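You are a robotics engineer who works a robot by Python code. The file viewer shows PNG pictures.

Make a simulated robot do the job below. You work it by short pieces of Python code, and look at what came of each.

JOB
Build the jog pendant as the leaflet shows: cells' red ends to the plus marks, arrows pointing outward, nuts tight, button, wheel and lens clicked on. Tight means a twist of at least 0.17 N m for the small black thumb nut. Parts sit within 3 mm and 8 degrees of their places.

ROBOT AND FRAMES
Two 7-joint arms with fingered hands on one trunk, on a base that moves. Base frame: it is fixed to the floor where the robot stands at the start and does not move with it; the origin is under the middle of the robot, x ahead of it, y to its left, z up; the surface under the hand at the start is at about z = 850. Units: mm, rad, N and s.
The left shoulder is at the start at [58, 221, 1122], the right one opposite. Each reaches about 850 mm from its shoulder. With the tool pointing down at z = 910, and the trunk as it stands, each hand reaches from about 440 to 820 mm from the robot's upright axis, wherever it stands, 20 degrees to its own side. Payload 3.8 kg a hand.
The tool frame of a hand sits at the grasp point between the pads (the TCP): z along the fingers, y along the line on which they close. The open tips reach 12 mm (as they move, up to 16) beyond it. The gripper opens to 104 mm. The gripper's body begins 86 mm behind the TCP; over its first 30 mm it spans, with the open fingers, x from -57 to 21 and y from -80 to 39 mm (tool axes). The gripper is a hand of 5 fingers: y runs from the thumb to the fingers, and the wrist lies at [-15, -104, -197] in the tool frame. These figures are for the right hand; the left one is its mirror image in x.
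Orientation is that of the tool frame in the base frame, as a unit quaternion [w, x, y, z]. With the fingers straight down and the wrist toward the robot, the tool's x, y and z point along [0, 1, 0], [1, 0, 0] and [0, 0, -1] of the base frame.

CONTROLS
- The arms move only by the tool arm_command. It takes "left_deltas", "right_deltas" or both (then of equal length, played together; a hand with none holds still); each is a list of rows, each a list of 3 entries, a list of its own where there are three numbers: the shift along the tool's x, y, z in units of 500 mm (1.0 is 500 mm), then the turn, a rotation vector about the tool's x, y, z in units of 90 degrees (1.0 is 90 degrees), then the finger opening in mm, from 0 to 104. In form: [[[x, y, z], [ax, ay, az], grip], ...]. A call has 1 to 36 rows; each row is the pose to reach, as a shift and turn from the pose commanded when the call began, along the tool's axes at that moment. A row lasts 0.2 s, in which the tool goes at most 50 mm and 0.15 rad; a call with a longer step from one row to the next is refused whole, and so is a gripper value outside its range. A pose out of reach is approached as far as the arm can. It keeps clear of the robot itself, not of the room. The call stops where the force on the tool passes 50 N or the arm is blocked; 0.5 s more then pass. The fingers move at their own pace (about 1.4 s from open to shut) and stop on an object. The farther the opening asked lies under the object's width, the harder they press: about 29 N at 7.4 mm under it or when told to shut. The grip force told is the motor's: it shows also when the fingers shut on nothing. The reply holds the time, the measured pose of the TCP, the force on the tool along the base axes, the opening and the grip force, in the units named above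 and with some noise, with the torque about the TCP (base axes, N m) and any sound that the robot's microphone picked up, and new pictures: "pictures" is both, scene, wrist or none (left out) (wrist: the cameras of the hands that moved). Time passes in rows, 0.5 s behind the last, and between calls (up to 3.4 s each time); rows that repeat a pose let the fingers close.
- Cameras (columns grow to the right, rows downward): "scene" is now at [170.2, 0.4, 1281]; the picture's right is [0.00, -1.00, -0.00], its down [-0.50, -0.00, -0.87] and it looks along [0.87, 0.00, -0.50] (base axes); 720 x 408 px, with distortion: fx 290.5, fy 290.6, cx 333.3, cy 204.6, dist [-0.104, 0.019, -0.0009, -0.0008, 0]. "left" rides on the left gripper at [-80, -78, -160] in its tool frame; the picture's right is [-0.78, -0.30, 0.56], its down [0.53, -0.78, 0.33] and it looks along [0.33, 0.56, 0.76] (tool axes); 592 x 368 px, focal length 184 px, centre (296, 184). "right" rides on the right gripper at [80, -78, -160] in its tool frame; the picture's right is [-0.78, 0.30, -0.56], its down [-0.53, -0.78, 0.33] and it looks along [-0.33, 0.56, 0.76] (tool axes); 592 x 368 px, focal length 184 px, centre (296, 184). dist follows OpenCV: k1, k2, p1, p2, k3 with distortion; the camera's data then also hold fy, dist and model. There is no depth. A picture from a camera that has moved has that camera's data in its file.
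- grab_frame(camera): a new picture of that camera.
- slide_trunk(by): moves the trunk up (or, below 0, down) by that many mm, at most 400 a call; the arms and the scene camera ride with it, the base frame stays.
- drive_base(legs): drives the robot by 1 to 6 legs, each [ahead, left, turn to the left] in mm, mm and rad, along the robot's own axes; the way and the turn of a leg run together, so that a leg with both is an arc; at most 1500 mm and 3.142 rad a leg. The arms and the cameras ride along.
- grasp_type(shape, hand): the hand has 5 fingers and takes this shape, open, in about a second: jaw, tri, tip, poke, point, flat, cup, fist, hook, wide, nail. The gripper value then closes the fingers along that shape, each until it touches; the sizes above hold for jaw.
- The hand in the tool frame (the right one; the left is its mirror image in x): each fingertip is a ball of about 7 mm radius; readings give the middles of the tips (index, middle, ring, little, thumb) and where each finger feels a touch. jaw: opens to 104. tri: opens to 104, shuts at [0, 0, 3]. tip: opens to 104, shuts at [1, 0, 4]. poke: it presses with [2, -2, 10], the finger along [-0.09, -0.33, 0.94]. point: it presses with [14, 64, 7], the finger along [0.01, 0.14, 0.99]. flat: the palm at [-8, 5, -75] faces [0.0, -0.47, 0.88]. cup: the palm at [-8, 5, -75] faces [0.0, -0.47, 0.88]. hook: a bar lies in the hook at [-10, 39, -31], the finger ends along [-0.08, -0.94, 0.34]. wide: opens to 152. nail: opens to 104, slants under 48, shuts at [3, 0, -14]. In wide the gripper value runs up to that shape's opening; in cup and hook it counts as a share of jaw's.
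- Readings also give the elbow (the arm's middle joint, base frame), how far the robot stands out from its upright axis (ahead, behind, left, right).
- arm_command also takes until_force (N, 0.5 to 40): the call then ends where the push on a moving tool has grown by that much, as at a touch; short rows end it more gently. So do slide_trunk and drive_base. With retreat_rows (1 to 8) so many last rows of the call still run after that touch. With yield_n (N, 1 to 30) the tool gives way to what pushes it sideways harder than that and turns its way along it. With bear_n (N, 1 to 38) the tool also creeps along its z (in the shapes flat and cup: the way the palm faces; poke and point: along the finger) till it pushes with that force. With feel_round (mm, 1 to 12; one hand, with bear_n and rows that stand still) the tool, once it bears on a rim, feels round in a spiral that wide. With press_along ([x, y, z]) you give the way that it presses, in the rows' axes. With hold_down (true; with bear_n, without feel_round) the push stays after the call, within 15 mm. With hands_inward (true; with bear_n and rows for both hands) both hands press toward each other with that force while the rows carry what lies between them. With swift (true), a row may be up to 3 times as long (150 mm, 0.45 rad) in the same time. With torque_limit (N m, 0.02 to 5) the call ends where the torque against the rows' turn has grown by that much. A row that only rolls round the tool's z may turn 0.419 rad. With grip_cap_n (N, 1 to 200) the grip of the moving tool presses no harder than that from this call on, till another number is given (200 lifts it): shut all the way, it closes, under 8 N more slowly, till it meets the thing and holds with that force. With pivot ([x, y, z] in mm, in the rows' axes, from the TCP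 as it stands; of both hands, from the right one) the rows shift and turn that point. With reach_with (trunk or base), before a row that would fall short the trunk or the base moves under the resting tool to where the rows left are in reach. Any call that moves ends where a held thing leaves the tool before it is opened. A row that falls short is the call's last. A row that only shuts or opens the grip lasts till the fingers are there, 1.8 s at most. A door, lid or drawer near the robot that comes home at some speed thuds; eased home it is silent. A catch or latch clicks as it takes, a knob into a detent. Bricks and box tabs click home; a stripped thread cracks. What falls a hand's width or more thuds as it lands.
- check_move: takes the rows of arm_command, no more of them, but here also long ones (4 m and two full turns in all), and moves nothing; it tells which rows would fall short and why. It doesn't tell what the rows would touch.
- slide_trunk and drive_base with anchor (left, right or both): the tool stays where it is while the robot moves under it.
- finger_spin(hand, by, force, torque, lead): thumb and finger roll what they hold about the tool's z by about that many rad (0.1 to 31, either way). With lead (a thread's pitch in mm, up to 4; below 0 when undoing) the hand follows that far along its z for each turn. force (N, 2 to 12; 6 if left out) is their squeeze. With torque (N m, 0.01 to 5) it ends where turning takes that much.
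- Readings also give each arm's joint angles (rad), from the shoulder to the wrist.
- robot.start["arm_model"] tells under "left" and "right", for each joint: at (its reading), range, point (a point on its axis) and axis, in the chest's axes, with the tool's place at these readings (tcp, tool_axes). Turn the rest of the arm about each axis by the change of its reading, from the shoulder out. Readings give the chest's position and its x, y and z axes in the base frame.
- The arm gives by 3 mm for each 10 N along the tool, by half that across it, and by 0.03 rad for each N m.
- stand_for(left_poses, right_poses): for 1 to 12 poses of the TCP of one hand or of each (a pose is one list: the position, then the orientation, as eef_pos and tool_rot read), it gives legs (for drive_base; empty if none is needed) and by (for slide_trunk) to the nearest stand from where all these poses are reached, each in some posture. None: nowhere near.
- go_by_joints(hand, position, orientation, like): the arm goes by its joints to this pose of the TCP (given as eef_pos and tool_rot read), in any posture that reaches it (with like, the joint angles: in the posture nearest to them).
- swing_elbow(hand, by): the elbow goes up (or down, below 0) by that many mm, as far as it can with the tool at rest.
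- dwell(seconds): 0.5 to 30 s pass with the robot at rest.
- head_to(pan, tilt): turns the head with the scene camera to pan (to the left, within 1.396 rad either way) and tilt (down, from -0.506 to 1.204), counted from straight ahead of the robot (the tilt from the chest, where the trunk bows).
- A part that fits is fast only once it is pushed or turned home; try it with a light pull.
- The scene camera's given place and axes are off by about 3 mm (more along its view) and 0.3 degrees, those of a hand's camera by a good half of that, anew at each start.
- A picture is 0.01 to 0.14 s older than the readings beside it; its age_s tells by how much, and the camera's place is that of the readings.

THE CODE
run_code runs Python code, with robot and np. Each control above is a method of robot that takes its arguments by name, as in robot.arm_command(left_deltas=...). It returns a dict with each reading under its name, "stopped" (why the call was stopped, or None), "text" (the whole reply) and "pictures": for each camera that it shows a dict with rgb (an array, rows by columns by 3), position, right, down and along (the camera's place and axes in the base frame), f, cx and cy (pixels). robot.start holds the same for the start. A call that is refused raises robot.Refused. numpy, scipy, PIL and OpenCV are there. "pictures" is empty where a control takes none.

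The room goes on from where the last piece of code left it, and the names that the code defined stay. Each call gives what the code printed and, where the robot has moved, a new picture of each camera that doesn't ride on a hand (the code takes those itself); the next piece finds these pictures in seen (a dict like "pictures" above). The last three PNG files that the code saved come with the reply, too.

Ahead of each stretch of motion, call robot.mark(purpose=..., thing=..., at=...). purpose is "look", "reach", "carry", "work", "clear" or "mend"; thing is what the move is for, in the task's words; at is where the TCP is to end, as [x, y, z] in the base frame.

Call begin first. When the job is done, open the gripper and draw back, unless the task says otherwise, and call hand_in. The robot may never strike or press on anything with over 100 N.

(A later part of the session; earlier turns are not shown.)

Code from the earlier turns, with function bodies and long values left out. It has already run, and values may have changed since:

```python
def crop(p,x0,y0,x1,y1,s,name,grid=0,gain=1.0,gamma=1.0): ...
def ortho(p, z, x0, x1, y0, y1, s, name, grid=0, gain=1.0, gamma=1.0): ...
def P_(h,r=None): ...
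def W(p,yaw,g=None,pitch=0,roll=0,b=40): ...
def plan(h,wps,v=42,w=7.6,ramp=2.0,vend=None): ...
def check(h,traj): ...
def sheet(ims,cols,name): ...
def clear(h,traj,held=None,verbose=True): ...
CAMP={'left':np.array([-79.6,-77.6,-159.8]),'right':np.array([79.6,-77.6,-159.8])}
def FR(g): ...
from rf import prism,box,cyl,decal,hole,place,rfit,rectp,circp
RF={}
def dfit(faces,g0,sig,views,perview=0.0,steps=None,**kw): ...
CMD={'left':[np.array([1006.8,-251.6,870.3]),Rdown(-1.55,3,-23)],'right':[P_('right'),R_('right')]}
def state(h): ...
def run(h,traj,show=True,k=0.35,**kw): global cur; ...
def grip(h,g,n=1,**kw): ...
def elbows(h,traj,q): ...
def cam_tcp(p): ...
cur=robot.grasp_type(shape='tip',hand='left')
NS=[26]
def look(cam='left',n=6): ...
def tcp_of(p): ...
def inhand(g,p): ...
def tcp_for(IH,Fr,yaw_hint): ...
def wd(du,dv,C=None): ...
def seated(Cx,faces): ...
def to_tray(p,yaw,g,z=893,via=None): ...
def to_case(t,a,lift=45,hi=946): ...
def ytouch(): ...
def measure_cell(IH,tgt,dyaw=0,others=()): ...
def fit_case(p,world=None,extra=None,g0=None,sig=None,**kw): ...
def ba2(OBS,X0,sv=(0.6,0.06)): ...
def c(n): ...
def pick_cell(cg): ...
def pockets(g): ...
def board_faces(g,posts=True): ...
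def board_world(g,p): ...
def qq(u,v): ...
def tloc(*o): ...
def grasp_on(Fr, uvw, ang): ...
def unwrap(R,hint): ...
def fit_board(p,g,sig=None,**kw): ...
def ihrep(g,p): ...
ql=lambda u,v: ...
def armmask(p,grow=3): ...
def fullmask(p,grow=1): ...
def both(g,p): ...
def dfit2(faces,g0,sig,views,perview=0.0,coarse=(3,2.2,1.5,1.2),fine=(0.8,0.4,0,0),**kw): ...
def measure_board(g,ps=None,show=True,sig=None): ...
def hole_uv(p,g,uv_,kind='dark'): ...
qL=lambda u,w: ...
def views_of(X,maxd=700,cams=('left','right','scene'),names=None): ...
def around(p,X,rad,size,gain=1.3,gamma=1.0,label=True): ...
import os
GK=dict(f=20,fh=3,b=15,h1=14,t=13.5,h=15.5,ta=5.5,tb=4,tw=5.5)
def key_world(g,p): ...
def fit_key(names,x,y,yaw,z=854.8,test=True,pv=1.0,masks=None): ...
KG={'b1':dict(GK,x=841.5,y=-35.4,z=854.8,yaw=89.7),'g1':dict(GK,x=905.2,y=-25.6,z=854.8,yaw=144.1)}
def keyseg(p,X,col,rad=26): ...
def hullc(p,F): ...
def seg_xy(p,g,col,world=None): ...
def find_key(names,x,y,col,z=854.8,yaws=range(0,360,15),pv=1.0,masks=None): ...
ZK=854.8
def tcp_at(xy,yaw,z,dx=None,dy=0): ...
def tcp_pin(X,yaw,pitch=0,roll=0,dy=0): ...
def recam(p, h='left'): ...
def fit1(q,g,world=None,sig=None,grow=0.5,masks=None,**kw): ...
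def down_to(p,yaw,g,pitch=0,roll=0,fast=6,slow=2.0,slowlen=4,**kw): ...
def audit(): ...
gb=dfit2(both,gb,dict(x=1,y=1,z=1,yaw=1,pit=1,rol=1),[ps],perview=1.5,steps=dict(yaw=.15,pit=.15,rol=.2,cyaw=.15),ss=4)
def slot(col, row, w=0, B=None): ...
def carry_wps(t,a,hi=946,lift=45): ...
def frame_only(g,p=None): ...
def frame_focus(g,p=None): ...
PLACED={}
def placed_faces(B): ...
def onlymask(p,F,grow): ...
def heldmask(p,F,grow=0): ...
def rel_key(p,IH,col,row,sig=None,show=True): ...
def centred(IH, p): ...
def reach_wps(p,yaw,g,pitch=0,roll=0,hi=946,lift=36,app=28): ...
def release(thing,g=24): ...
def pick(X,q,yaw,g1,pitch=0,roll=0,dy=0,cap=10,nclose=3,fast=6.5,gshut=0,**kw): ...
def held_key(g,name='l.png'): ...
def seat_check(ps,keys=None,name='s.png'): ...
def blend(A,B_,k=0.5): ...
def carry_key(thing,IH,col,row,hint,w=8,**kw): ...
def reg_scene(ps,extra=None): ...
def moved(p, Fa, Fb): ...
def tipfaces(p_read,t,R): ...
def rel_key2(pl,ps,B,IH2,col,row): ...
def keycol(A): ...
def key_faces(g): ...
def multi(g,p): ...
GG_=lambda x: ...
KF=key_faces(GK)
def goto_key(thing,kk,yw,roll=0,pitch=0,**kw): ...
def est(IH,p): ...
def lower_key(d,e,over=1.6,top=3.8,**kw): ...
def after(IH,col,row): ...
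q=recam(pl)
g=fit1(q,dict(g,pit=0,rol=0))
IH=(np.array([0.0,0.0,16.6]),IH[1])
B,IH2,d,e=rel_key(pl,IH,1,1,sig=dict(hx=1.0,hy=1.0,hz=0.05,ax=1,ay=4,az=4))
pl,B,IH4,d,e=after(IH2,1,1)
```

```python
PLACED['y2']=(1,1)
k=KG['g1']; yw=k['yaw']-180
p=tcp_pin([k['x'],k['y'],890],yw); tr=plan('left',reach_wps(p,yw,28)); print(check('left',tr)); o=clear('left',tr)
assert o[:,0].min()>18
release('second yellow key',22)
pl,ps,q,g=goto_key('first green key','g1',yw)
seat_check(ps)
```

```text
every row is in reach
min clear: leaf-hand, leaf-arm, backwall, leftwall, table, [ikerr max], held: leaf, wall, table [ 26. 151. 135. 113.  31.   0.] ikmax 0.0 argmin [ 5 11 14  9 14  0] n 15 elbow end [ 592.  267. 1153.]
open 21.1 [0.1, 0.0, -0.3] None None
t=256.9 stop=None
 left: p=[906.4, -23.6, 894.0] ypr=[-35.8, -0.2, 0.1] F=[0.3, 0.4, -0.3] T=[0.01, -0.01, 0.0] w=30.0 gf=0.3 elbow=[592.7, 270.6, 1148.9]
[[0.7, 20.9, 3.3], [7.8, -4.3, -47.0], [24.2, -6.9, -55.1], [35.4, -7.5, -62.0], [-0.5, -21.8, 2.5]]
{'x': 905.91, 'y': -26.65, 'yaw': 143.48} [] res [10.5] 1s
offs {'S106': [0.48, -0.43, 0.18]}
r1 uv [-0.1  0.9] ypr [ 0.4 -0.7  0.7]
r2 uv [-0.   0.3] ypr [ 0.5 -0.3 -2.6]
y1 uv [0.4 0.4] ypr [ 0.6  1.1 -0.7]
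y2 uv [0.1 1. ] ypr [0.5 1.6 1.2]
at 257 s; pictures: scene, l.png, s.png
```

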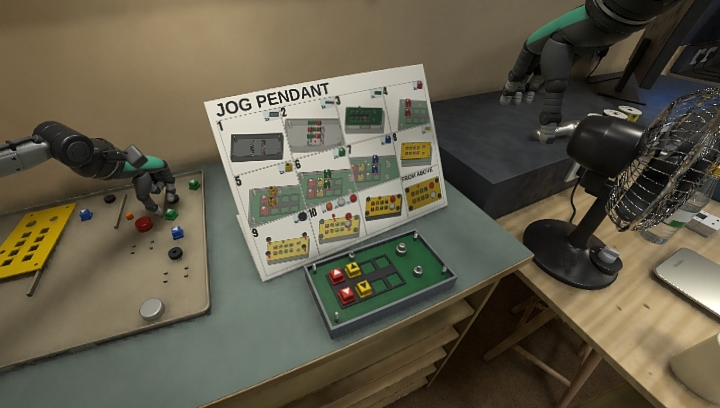

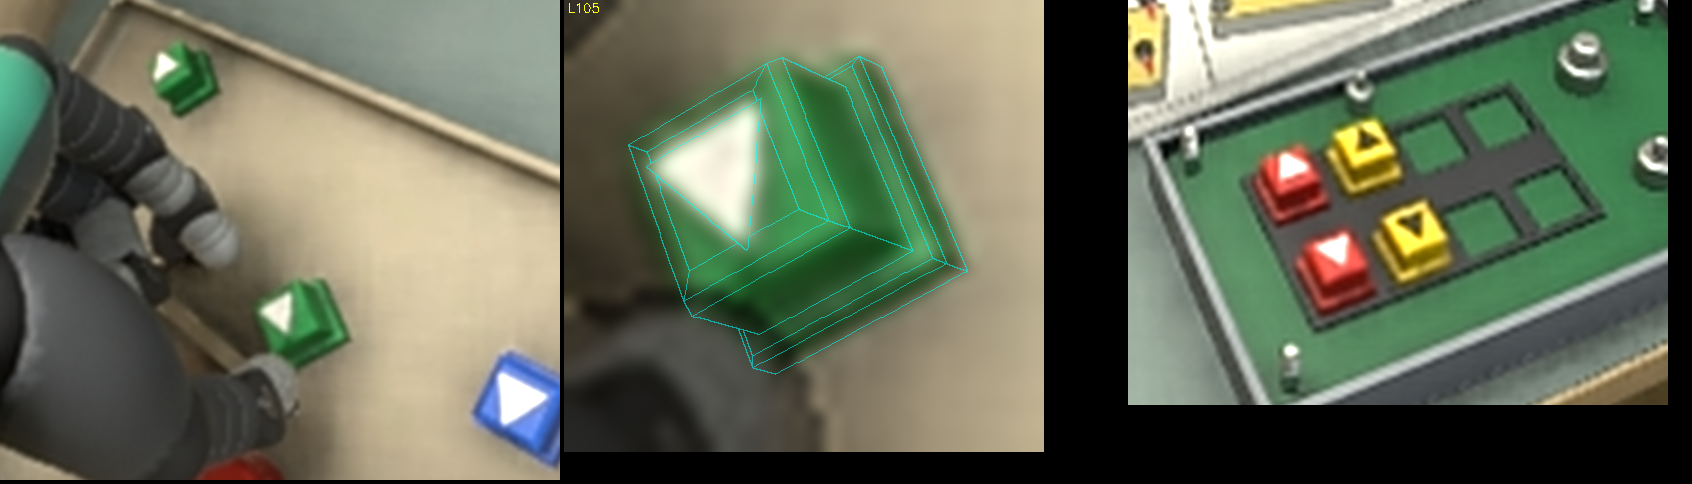

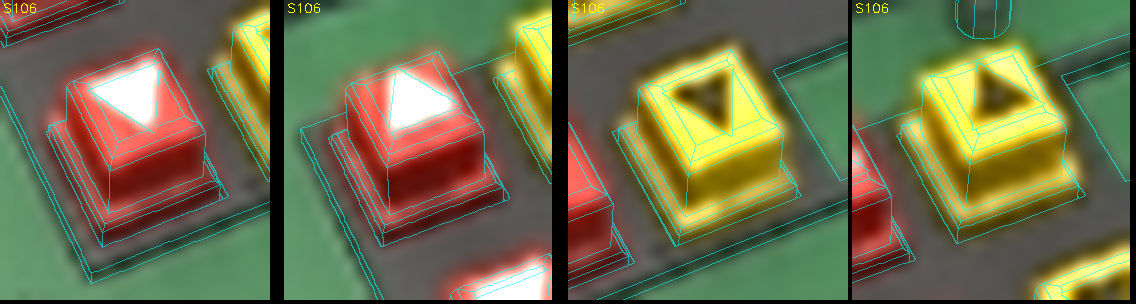

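```python
KG['g2']=find_key([pl,c('L39')],998.8,-82.2,'g'); model,xx,Vs=dfit.last
sheet([v.show(model(xx,v.p),300,1.3) for v in Vs]+[ortho(pl,873.8,983,1013,-97,-67,10,None,gain=1.2)],3,'b.png')
KG['g1']=g; yw=g['yaw']-180
r=pick([g['x'],g['y'],ZK+13.6],q,yw,24)
IH=held_key(g,'c.png')
assert cur['left_grip_force']>8 and abs(IH[0][2]-17)<2.5
def est(IH,p):
    a=IH[0]+IH[1]@[0,0,13.5]; los=a-CAMP['left']; los/=los[2]; A=(IH[0]-0.8*los,IH[1]); return blend(A,centred(IH,p),0.3)
IH=est(IH,c('L%d'%NS[0]))
pl,ps=carry_key('first green key',IH,2,-1,0,w=9)
B,IH2,d,e=rel_key(pl,IH,2,-1,sig=dict(hx=1.0,hy=1.0,hz=0.05,ax=1,ay=4,az=4))
os.utime('b.png')
```

```text
seg [[998.1, -84.4], [999.1, -82.9]]
 best yaws [(225, 20.1), (315, 20.4), (210, 20.6), (135, 20.8), (45, 20.9)]
  {'x': 1000.6, 'y': -83.4, 'yaw': -130.0}
t=259.6 stop=None
 left: p=[904.5, -26.5, 871.6] ypr=[-36.4, -0.1, 0.1] F=[0.6, -0.8, -0.7] T=[-0.02, -0.01, -0.03] w=14.2 gf=10.0 elbow=[596.5, 266.3, 1145.8]
 EXTRA: left_mean force: [-0.09, 0.32, 0.03] | left_touch: [[-1.2, 7.2, 3.4], -, -, -, [-0.3, -8.8, 2.1]] | right_mean force: [0.08, -0.12, -0.02]
[[-1.9, 10.9, 3.5], [7.9, -4.2, -54.5], [24.6, -7.8, -62.3], [36.0, -7.5, -67.9], [-0.4, -14.8, 2.7]]
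{'x': 905.67, 'y': -26.0, 'z': 854.86, 'yaw': 142.53, 'pit': 0.36, 'rol': -1.45} [] res [9.5] 1s
key base in tool [-1.4  0.6 17. ] axis at grip [-1.2  0.2  3.5]
target [ 557.1 -324.3  900.7] [-1.5 -1.6  0.6]
t=264.0 stop=None
 left: p=[559.3, -322.2, 902.0] ypr=[-1.6, -1.7, 0.9] F=[-0.5, -0.9, 0.1] T=[-0.01, 0.02, -0.02] w=13.8 gf=9.8 elbow=[623.3, -40.4, 1204.7]
 EXTRA: left_touch: [[-0.8, 7.4, 4.4], -, -, -, [0.3, -9.3, 1.9]]
[[-0.9, 11.3, 3.8], [7.6, -1.4, -58.5], [24.9, -4.0, -64.1], [37.3, -5.8, -70.4], [0.3, -14.5, 1.6]]
{'x': 575.28, 'y': -338.85, 'z': 878.31, 'yaw': -2.41, 'pit': 0.45, 'rol': -0.33} [] res [11.7] 3s
{'hx': 0.98, 'hy': 0.2, 'hz': -0.0, 'ax': -0.03, 'ay': -0.74, 'az': 1.51} [] res [10.5] 1s
key - pocket uvw [-2.4   2.53 10.32] ypr [-1.8 -0.9  0.2] | axis at grip in tool [-1.  -0.5  1.6]
at 264 s; pictures: scene, s.png, a.png, b.png
```

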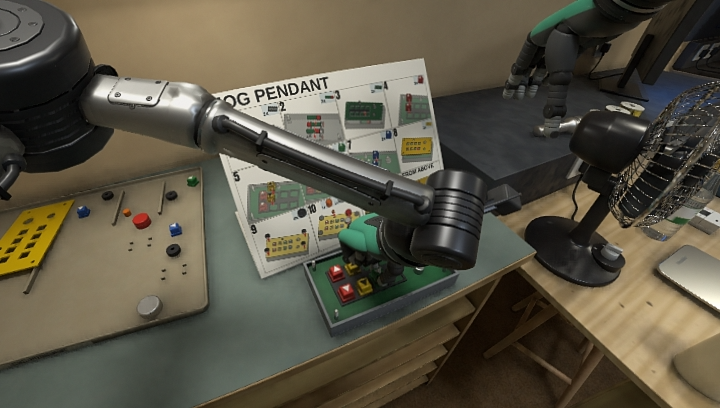

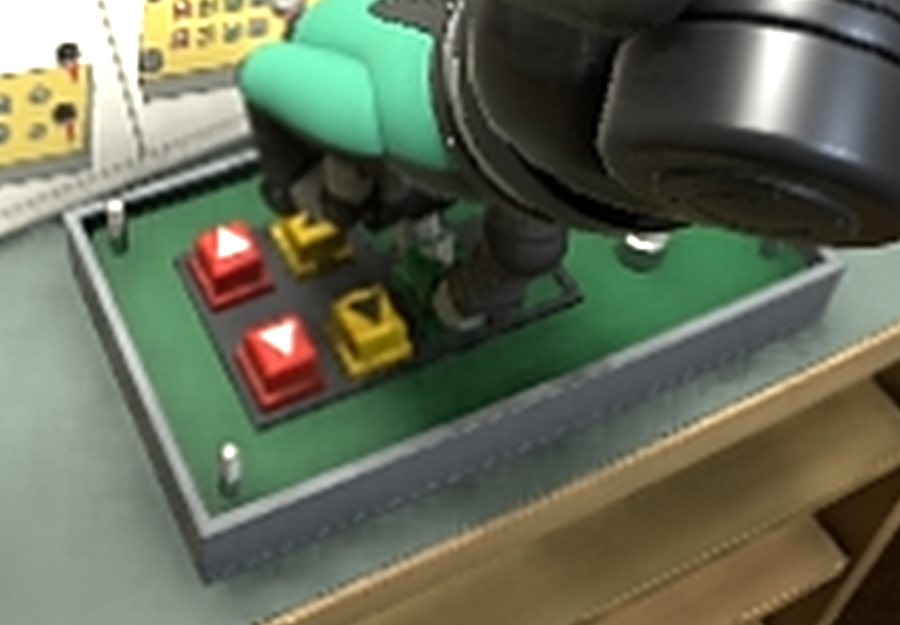

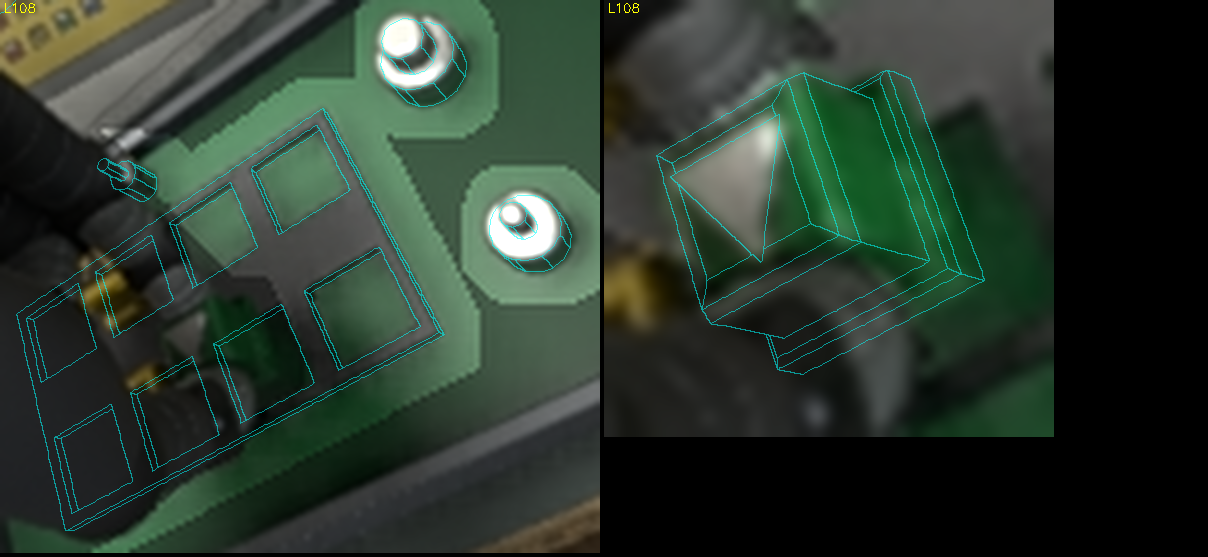

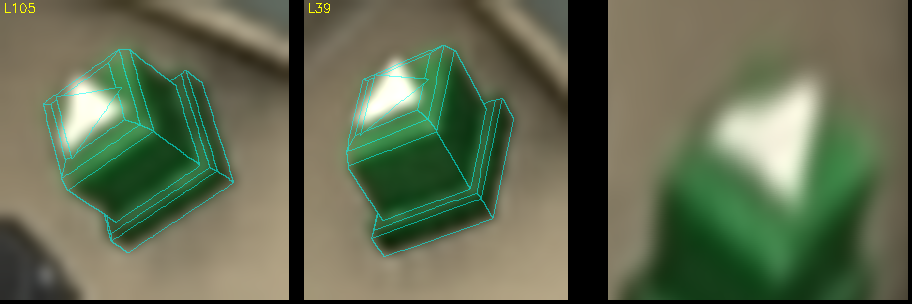

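```python
KG['g2']['yaw']=-40.0
r=lower_key([-2.8,2.35,9.5],[-1.5]); print(cur['left_fingertips'])
pl,B,IH4,d,e=after((IH2[0]+[0.5,0.5,1.0],IH2[1]),2,-1)
```

```text
t=265.7 stop=stopped in row 6 (left hand): the force on the tool changed by as much as was asked; the commanded pose now lies on the row's line, as far along as the tool got
 left: p=[556.9, -326.6, 894.7] ypr=[-0.1, -1.7, 0.9] F=[0.4, -0.5, -0.1] T=[-0.01, 0.01, -0.02] w=13.9 gf=10.3 elbow=[617.4, -47.2, 1200.8]
 EXTRA: left_touch: [[-2.0, 8.4, 4.2], -, -, -, [-0.4, -8.5, 1.8]] | stopped in row 6 (left hand): the force on the tool changed by as much as was asked; the commanded pose now lies on the row's line, as far along as the tool got
[[-0.7, 11.4, 4.2], [7.6, -1.4, -58.5], [24.6, -4.8, -65.9], [36.7, -4.9, -70.9], [-0.1, -13.3, 2.0]]
{'x': 575.76, 'y': -339.02, 'z': 876.41, 'yaw': -2.37, 'pit': 0.56, 'rol': -0.67} [] res [12.2] 4s
{'hx': -0.35, 'hy': 0.61, 'hz': -0.0, 'ax': 0.54, 'ay': -0.86, 'az': 0.49} [] res [8.2] 1s
key - pocket uvw [0.88 1.29 0.94] ypr [-0.8 -1.9  0.1] | axis at grip in tool [-0.6  0.8  2.6]
tcp above board 17.35 base in tool [-1.2  1.  16.1]
at 266 s; pictures: scene, a.png
```

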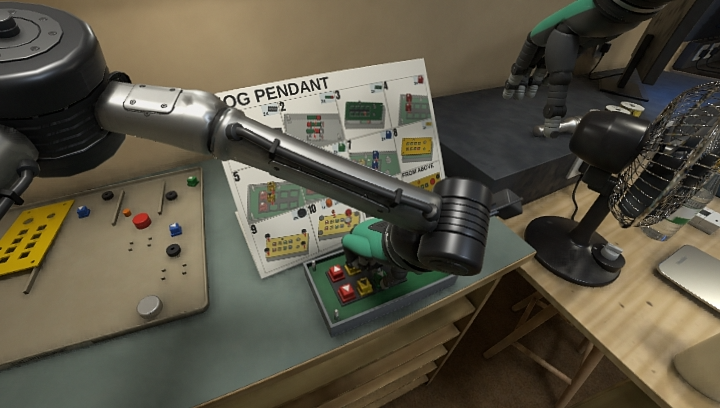

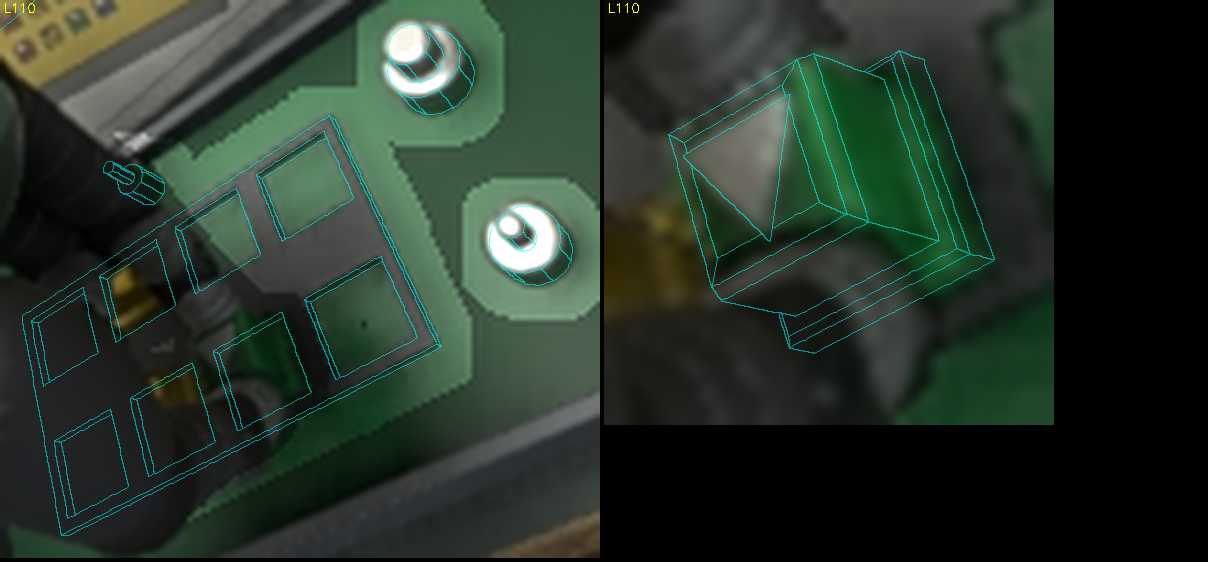

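```python
pl=look('left',16); ps=look('scene',12)
sheet([crop(c('L108'),285,195,335,240,11,None,gain=3.2,gamma=0.9),crop(pl,285,195,335,240,11,None,gain=3.2,gamma=0.9),crop(c('L104'),285,195,335,240,11,None,gain=2,gamma=0.9),crop(ps,350,255,400,300,11,None,gain=3.0,gamma=0.9)],2,'a.png')
```

```text
at 266 s; pictures: a.png
```

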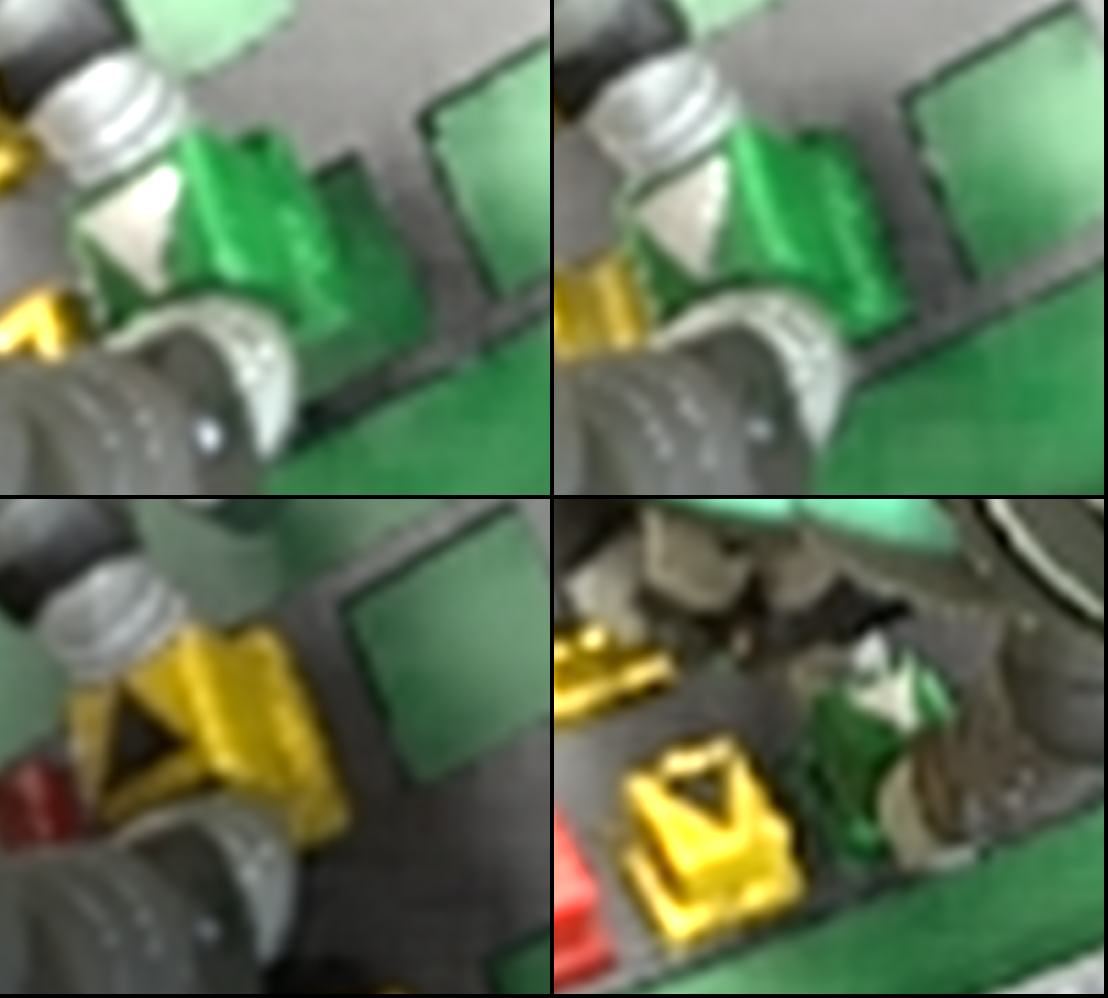

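```python
B,IH5,d,e=rel_key(pl,IH4,2,-1,sig=dict(hx=1.0,hy=1.0,hz=0.05,ax=1,ay=4,az=4),show=False)
IH3,d,e=rel_key2(pl,ps,B,(IH5[0],IH[1]),2,-1)
```

```text
{'x': 575.78, 'y': -339.01, 'z': 876.44, 'yaw': -2.38, 'pit': 0.62, 'rol': -0.71} [] res [12.1] 3s
{'hx': -0.2, 'hy': -0.06, 'hz': 0.0, 'ax': 0.4, 'ay': -0.79, 'az': 0.16} [] res [8.2] 1s
key - pocket uvw [1.1  1.22 0.88] ypr [-1.  -2.8 -0.2] | axis at grip in tool [-0.6  0.8  2.6]
offs {'S112': [-0.05, -0.25, 1.02]}
{'hx': -0.54, 'hy': -0.66, 'hz': -1.94, 'ax': 0.07, 'ay': -0.47, 'az': 2.05} [] res [8.6, 13.4] 1s
two views: key - pocket uvw [1.67 0.61 2.84] ypr [-0.9 -0.8  0.5] | axis at grip in tool [-1.6 -0.1  0.6]
at 266 s; pictures: b.png
```

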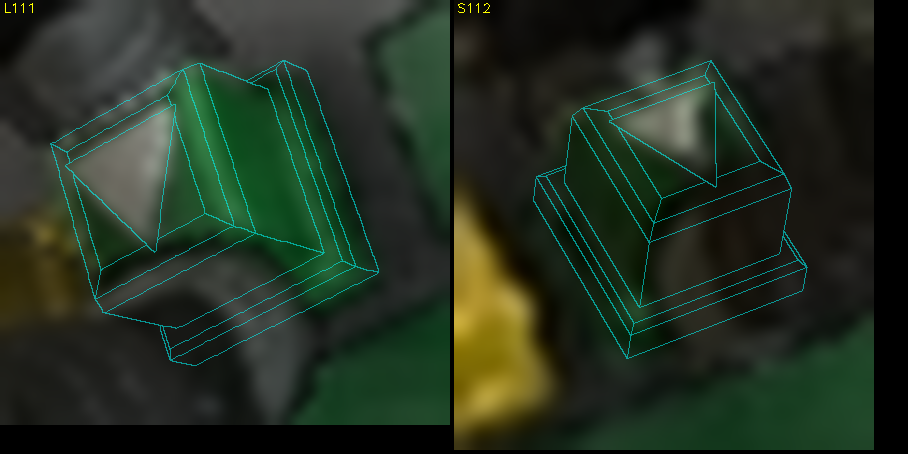

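```python
qs=reg_scene(ps,place(KF,slot(2,-1,0,gb)))
o,_=slot(1,-1,0,gb); g0=dict(GK,x=o[0],y=o[1],z=o[2],yaw=gb['yaw']+180)
g2=dfit(key_world,g0,dict(x=1,y=1),[qs],steps=dict(yaw=1),extras=(0.8,0.3,0,0),verbose=False); print((FR(gb)[1].T@(FR(g2)[0]-o)).round(2))
ims=[]
for dd in ((0.4,1.3,0),(1.9,0.3,3)):
    so,sR=slot(2,-1,0,gb); Fk=place(KF,(so+FR(gb)[1]@np.array(dd),sR)); F=Fk+[(v,m+'y',n_,e_) for v,m,n_,e_ in key_world(g2,None)]
    v=RF['View'](qs,F,None,margin=4); ims.append(v.show(F,700,3.2))
sheet(ims,2,'a.png')
```

```text
offs {'S112': [-0.06, -0.25, 1.03]}
[ 0.07 -0.04  0.  ]
at 266 s; pictures: a.png
```

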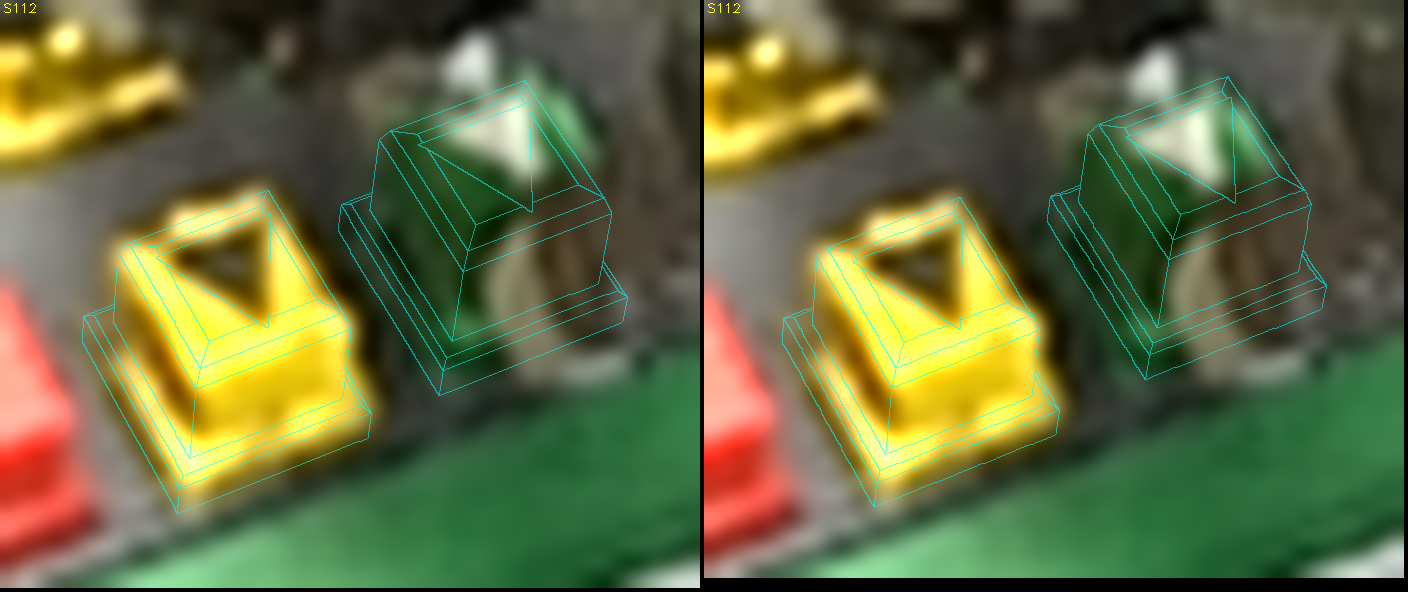

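```python
s=state('left'); tr=[]
for kk,dz in ((1,0.3),(1,1.2),(1,2.1),(1,3.0)):
    t=s.copy(); t[:2]+=wd(-0.7,-0.3)*kk; t[2]-=dz; tr.append(t)
r=run('left',np.array(tr),until_force=3.5,k=0.1)
pl,B,IH4,d,e=after((IH5[0],IH[1]),2,-1)
```

```text
t=266.8 stop=None
 left: p=[555.9, -325.2, 892.3] ypr=[-0.1, -1.7, 0.9] F=[1.3, -1.6, 1.4] T=[0.01, -0.04, -0.03] w=12.6 gf=9.3 elbow=[619.2, -48.1, 1200.2]
 EXTRA: left_touch: [[-1.2, 8.2, 3.8], -, -, -, [0.0, -7.3, 2.1]]
{'x': 574.69, 'y': -340.58, 'z': 876.19, 'yaw': -2.67, 'pit': 0.31, 'rol': -0.17} [] res [12.3] 3s
{'hx': 0.25, 'hy': -0.1, 'hz': -0.0, 'ax': -0.07, 'ay': -0.95, 'az': 0.36} [] res [9.8] 1s
key - pocket uvw [0.15 0.34 0.17] ypr [ 1.  -1.   0.1] | axis at grip in tool [-0.8  0.4  2.6]
tcp above board 16.38 base in tool [-1.1  0.8 16.1]
at 267 s; pictures: scene, a.png
```

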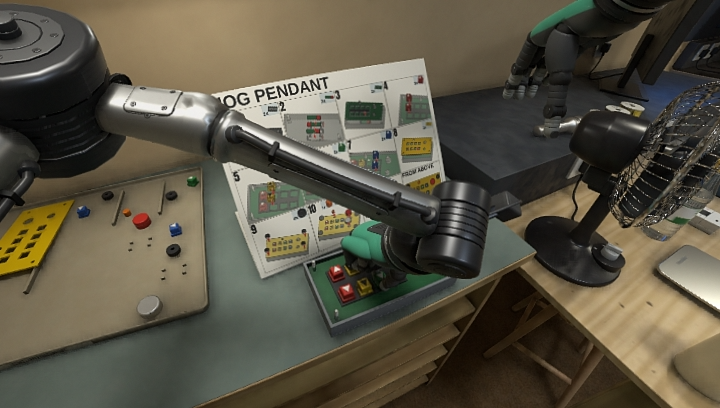

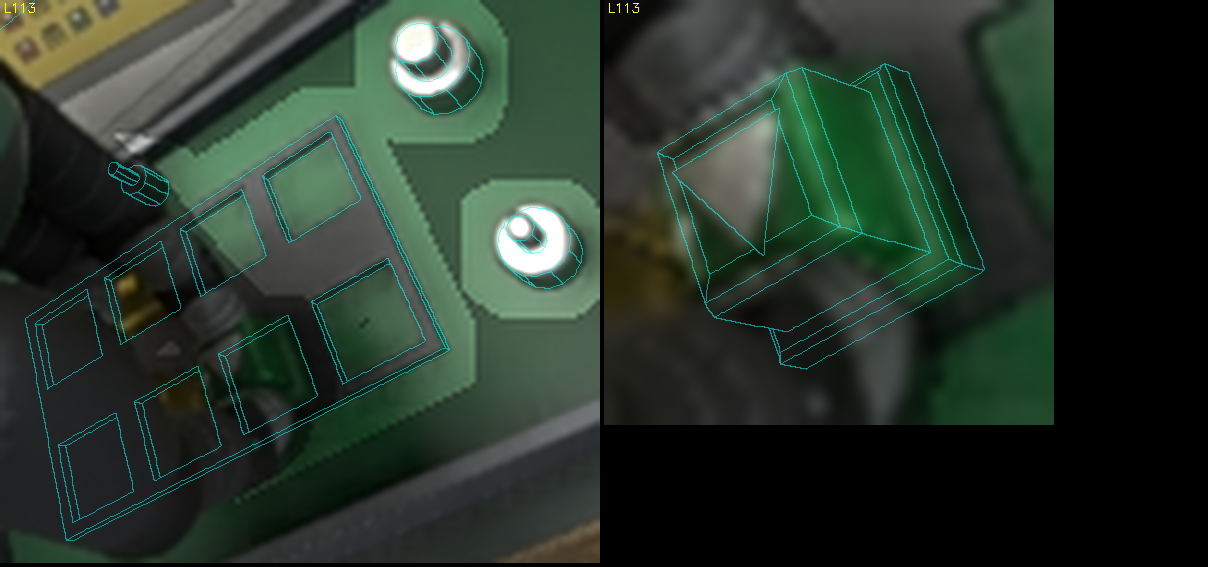

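```python
PLACED['g1']=(2,-1)
k=KG['g2']; yw=k['yaw']
p=tcp_pin([k['x'],k['y'],890],yw); tr=plan('left',reach_wps(p,yw,28)); print(check('left',tr)); o=clear('left',tr)
assert o[:,:4].min()>18
release('first green key',24)
pl,ps,q,g=goto_key('second green key','g2',yw)
seat_check(ps,['g1'])
sheet([ortho(q,z,975,1035,-115,-55,8,None,grid=5,gain=1.3) for z in (854.8,864.8)],2,'a.png')
```

```text
every row is in reach
min clear: leaf-hand, leaf-arm, backwall, leftwall, table, [ikerr max], held: leaf, wall, table [ 25. 110.  36. 119.  31.   0.] ikmax 0.1 argmin [ 6 13 17  9 17  0] n 18 elbow end [ 651.  160. 1147.]
open 22.2 [1.1, -0.9, 4.6] [[-2.8, 20.7, 11.7], None, None, None, None] None
t=272.9 stop=None
 left: p=[997.7, -81.4, 891.8] ypr=[-39.8, 0.2, 0.1] F=[-0.5, -0.6, -0.2] T=[-0.01, 0.0, -0.01] w=27.5 gf=0.1 elbow=[648.8, 169.3, 1141.1]
[[0.0, 21.1, 4.2], [8.4, -3.7, -47.5], [24.6, -6.9, -55.8], [35.4, -8.2, -62.0], [-0.5, -22.2, 2.6]]
{'x': 997.59, 'y': -83.91, 'yaw': -39.69} [] res [10.3] 1s
offs {'S115': [0.54, -0.53, 0.06]}
g1 uv [0.1 0. ] ypr [ 0.  -0.2 -0.1]
at 273 s; pictures: scene, l.png, s.png, a.png
```

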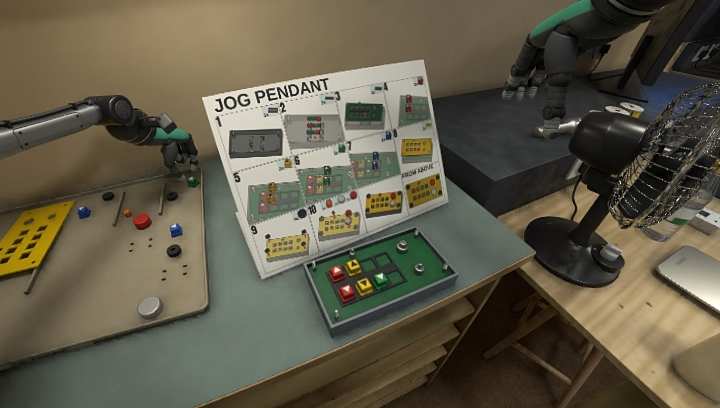

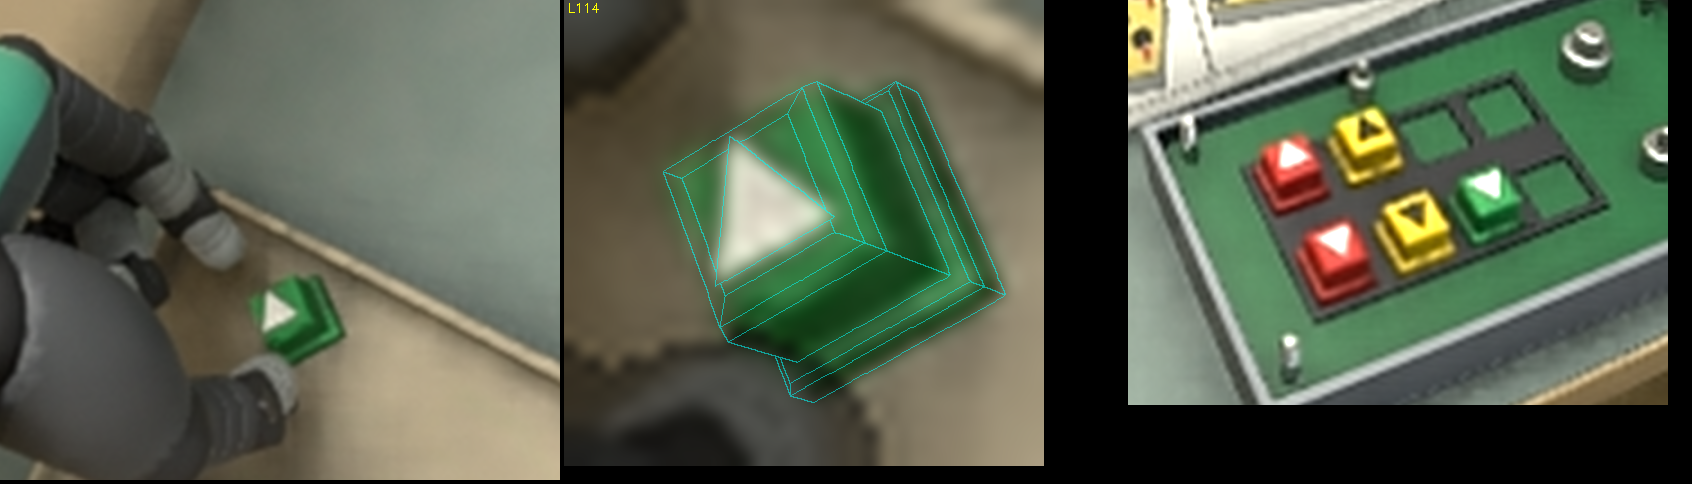

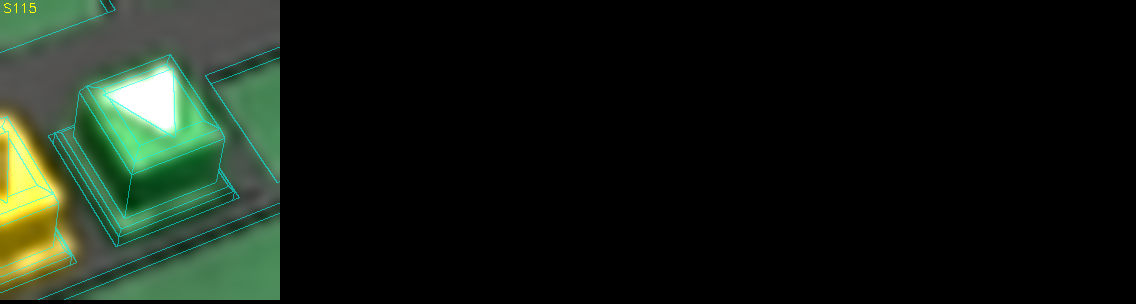

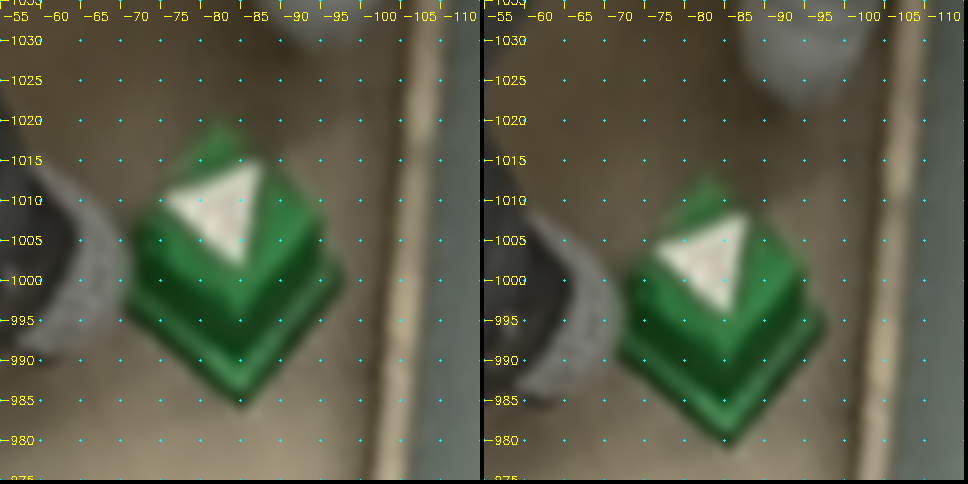

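```python
KG['g2']=g; yw=g['yaw']
r=pick([g['x'],g['y'],ZK+13.9],q,yw,23,dy=0.8)
IH=held_key(g,'c.png')
assert cur['left_grip_force']>8 and abs(IH[0][2]-17)<2.5
def est(IH,p):
    a=IH[0]+IH[1]@[0,0,13.5]; los=a-CAMP['left']; los/=los[2]; zf=(P_('left')[2]+2*CMD['left'][0][2])/3-ZK
    R=cam_tcp(p)[1]; zb=-(R@IH[0])[2]; return (IH[0]+((zf+zb)/2-0.7-zb)*los,IH[1])
IH=est(IH,c('L%d'%NS[0])); print(IH[0])
t,a=tcp_for(IH,slot(2,1,9),0); tr=plan('left',carry_wps(t,a)); o=clear('left',tr); assert o[:,:4].min()>18
pl,ps=carry_key('second green key',IH,2,1,0,w=9)
B,IH2,d,e=rel_key(pl,IH,2,1,sig=dict(hx=1.0,hy=1.0,hz=0.05,ax=1,ay=3,az=4))
```

```text
t=275.6 stop=None
 left: p=[999.2, -83.8, 874.2] ypr=[-39.8, 0.2, 0.1] F=[0.0, -0.8, 0.1] T=[-0.03, -0.04, -0.01] w=12.6 gf=10.0 elbow=[651.0, 160.6, 1136.6]
 EXTRA: left_mean force: [-0.03, -0.21, 0.15] | left_touch: [[-0.2, 9.2, 4.7], -, -, -, [0.2, -7.0, 2.9]] | right_mean force: [0.19, -0.05, -0.06]
[[0.2, 14.4, 4.1], [8.7, -3.0, -55.7], [25.0, -6.8, -63.7], [36.0, -7.2, -69.4], [0.5, -11.7, 2.7]]
{'x': 999.9, 'y': -85.06, 'z': 854.86, 'yaw': -41.33, 'pit': 0.5, 'rol': -2.06} [] res [10.1] 1s
key base in tool [ 0.1  1.8 18.2] axis at grip [0.  2.3 4.7]
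[-0.1   1.58 17.67]
min clear: leaf-hand, leaf-arm, backwall, leftwall, table, [ikerr max], held: leaf, wall, table [ 33. 118.  39. 115.  20.   0.] ikmax 0.1 argmin [10  4  0  7  0  3] n 18 elbow end [ 624.  -35. 1208.]
target [ 592.1 -327.9  903.2] [-1.1  2.2 -0.5]
t=279.7 stop=None
 left: p=[593.6, -328.3, 905.9] ypr=[-1.1, 2.0, -0.5] F=[-0.1, -0.3, 0.3] T=[-0.03, 0.02, 0.01] w=12.5 gf=9.7 elbow=[623.9, -33.4, 1209.7]
 EXTRA: left_touch: [[0.0, 8.5, 4.2], -, -, -, [0.8, -7.0, 3.3]]
[[-0.7, 12.8, 4.1], [8.5, -2.3, -57.1], [25.0, -3.2, -65.5], [36.8, -4.5, -70.3], [0.5, -11.7, 2.7]]
{'x': 574.43, 'y': -339.75, 'z': 875.32, 'yaw': -2.52, 'pit': 0.55, 'rol': -0.33} [] res [13.1] 3s
{'hx': -0.27, 'hy': 0.23, 'hz': -0.0, 'ax': -0.39, 'ay': 0.82, 'az': -0.15} [] res [11.3] 1s
key - pocket uvw [ 0.28  1.55 11.93] ypr [-0.   0.3  0.5] | axis at grip in tool [-0.7  2.2  4.2]
at 280 s; pictures: scene, c.png, s.png, a.png
```

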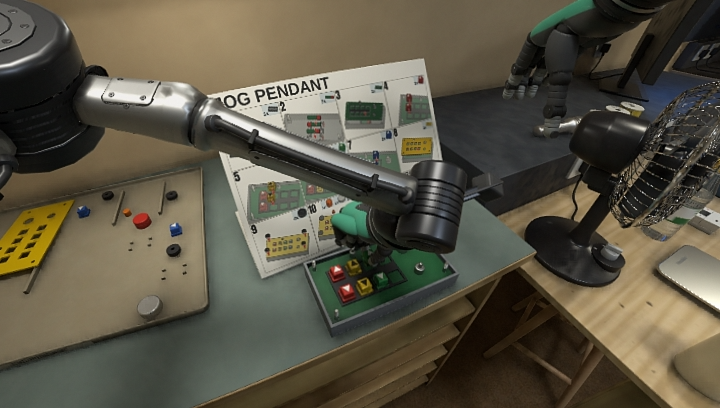

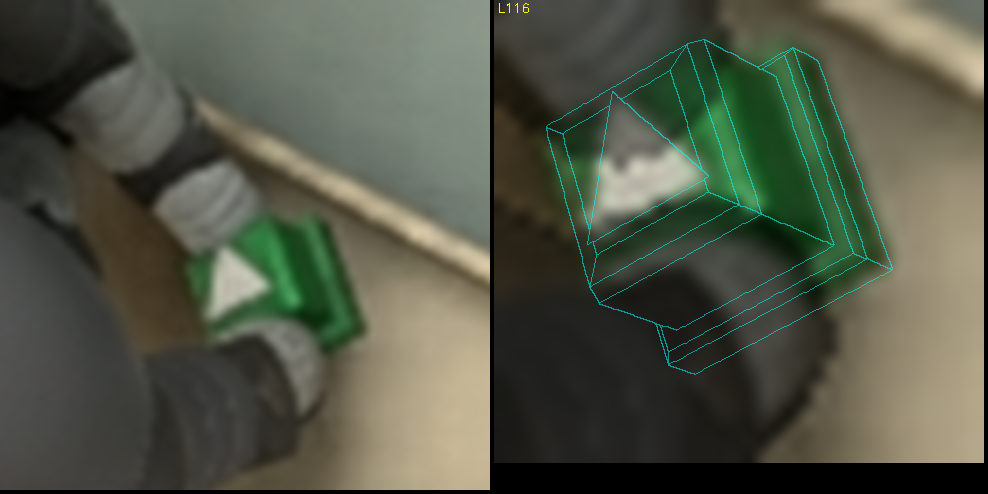

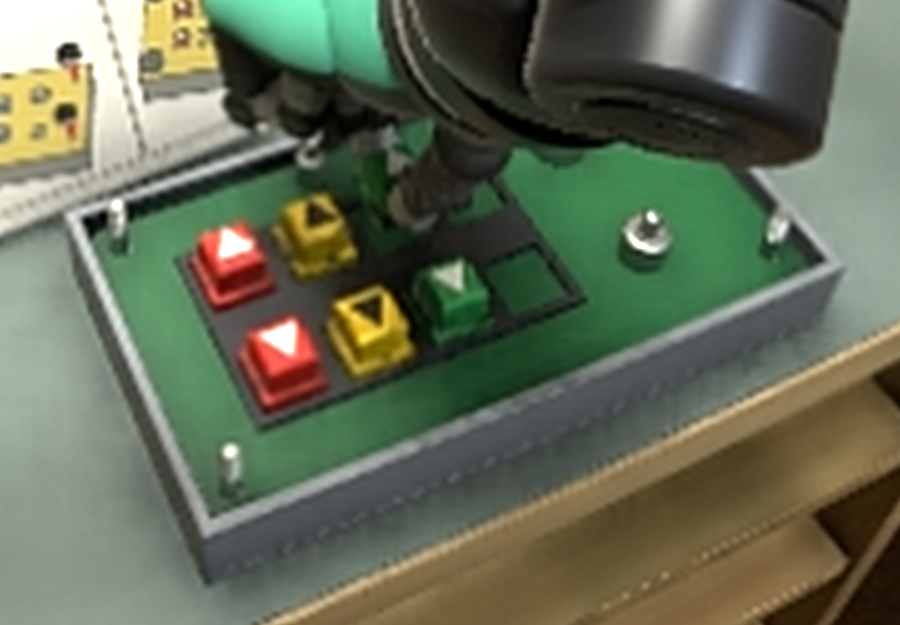

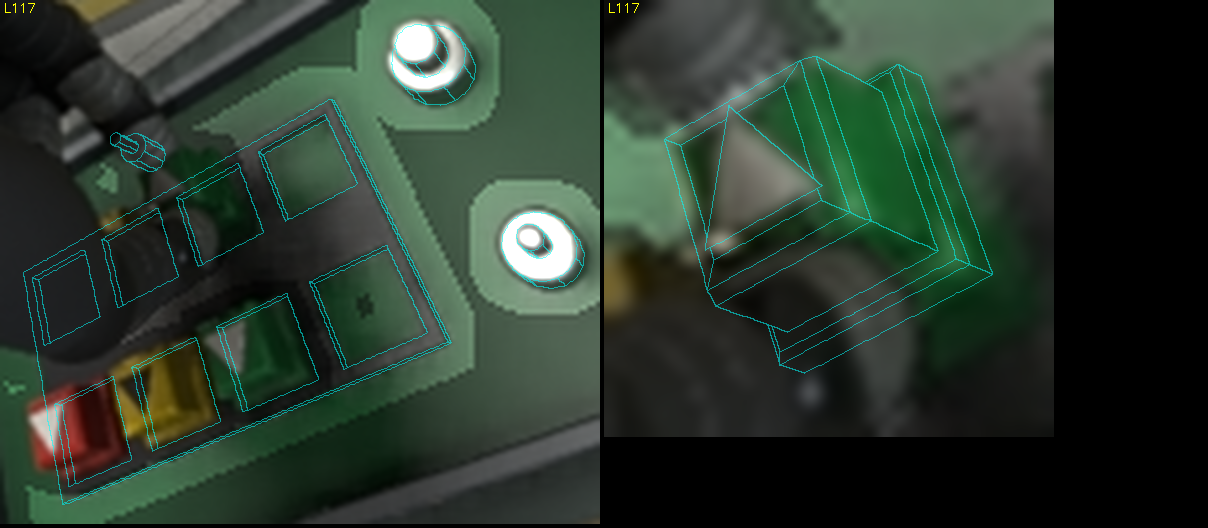

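```python
r=lower_key([0.45,0.8,12.3],[0],over=2.0); print(cur['left_fingertips'])
pl,B,IH4,d,e=after((IH2[0]-[0.25,0.25,0.5],IH2[1]),2,1)
```

```text
t=281.6 stop=stopped in row 7 (left hand): the force on the tool changed by as much as was asked; the commanded pose now lies on the row's line, as far along as the tool got
 left: p=[591.9, -328.3, 893.9] ypr=[-1.1, 1.9, -0.5] F=[0.2, 1.2, 1.8] T=[-0.04, 0.02, -0.01] w=12.5 gf=9.6 elbow=[625.4, -35.7, 1199.1]
 EXTRA: left_touch: [[0.4, 9.0, 3.9], -, -, -, [-0.6, -7.1, 3.2]] | stopped in row 7 (left hand): the force on the tool changed by as much as was asked; the commanded pose now lies on the row's line, as far along as the tool got
[[-0.7, 12.8, 4.1], [8.5, -2.3, -57.1], [25.0, -3.2, -65.5], [36.8, -4.5, -70.3], [0.5, -11.7, 2.7]]
{'x': 575.81, 'y': -337.43, 'z': 875.93, 'yaw': -2.48, 'pit': 0.84, 'rol': -0.37} [] res [13.4] 4s
{'hx': -0.12, 'hy': 0.23, 'hz': -0.0, 'ax': -0.02, 'ay': -1.1, 'az': 0.89} [] res [11.0] 1s
key - pocket uvw [0.47 0.84 0.51] ypr [-1.  -1.   0.5] | axis at grip in tool [-0.8  2.2  3.7]
tcp above board 17.65 base in tool [-0.7  1.8 17.2]
at 282 s; pictures: scene, a.png
```

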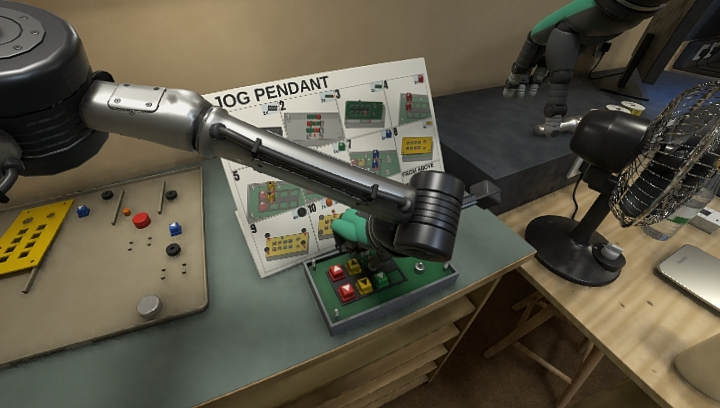

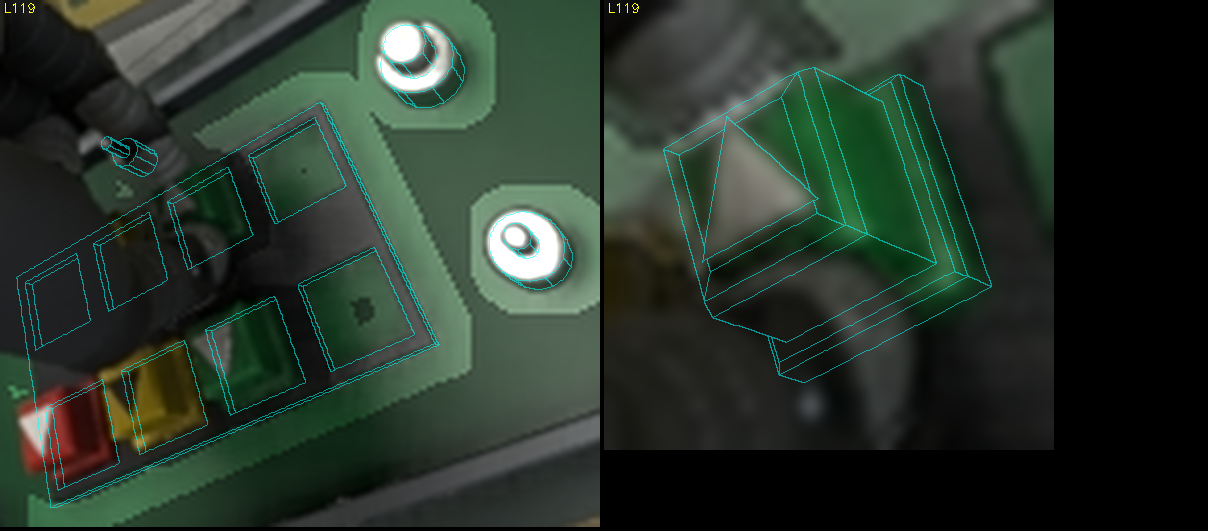

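```python
PLACED['g2']=(2,1)
k=KG['b1']; yw=k['yaw']-180
p=tcp_pin([k['x'],k['y'],890],yw); tr=plan('left',reach_wps(p,yw,28)); print(check('left',tr)); o=clear('left',tr)
t=tcp_pin(slot(3,1,9+13.5)[0],-182.5)
w2=reach_wps(p,yw,28)+[W(p+[0,0,25],yw,b=20),W([712,-68,946],yw-25,b=60),W([612,-195,946],yw-50,b=60),W(t+[0,4,30],-180,b=22),W(t,-182.5)]
tr=plan('left',w2); print(check('left',tr)); o=clear('left',tr); print(o[-20:,0].round(0)); print(elbows('left',tr,cur['left_joint angles'])[-1].round(2))
```

```text
every row is in reach
min clear: leaf-hand, leaf-arm, backwall, leftwall, table, [ikerr max], held: leaf, wall, table [ 23. 176. 197.  99.  31.   0.] ikmax 0.1 argmin [ 6 10 14  9 14  4] n 15 elbow end [ 597.  262. 1148.]
left hand would fall short: row 28, 29 (row 28: joint 2, 3, 7 at its end (1 is at the shoulder); short by 7.0 mm and 1.484 rad; another posture of the arm reaches the last pose; with reach_with the robot looks for a place from which the rows are in reach)
min clear: leaf-hand, leaf-arm, backwall, leftwall, table, [ikerr max], held: leaf, wall, table [ 22.  56. 198.  98.  40.   0.] ikmax 0.1 argmin [18 28 13  9 28  4] n 29 elbow end [ 625.  -59. 1154.]
[ 54.  62.  74.  92. 113. 103.  77.  57.  28.  22.  32.  44.  49.  52.  50.  52.  54.  58.  50.  46.]
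[ 625.28  -59.03 1154.11    1.89    0.14   -1.89    1.09    2.47   -1.52   -1.83]
at 282 s; pictures: scene
```

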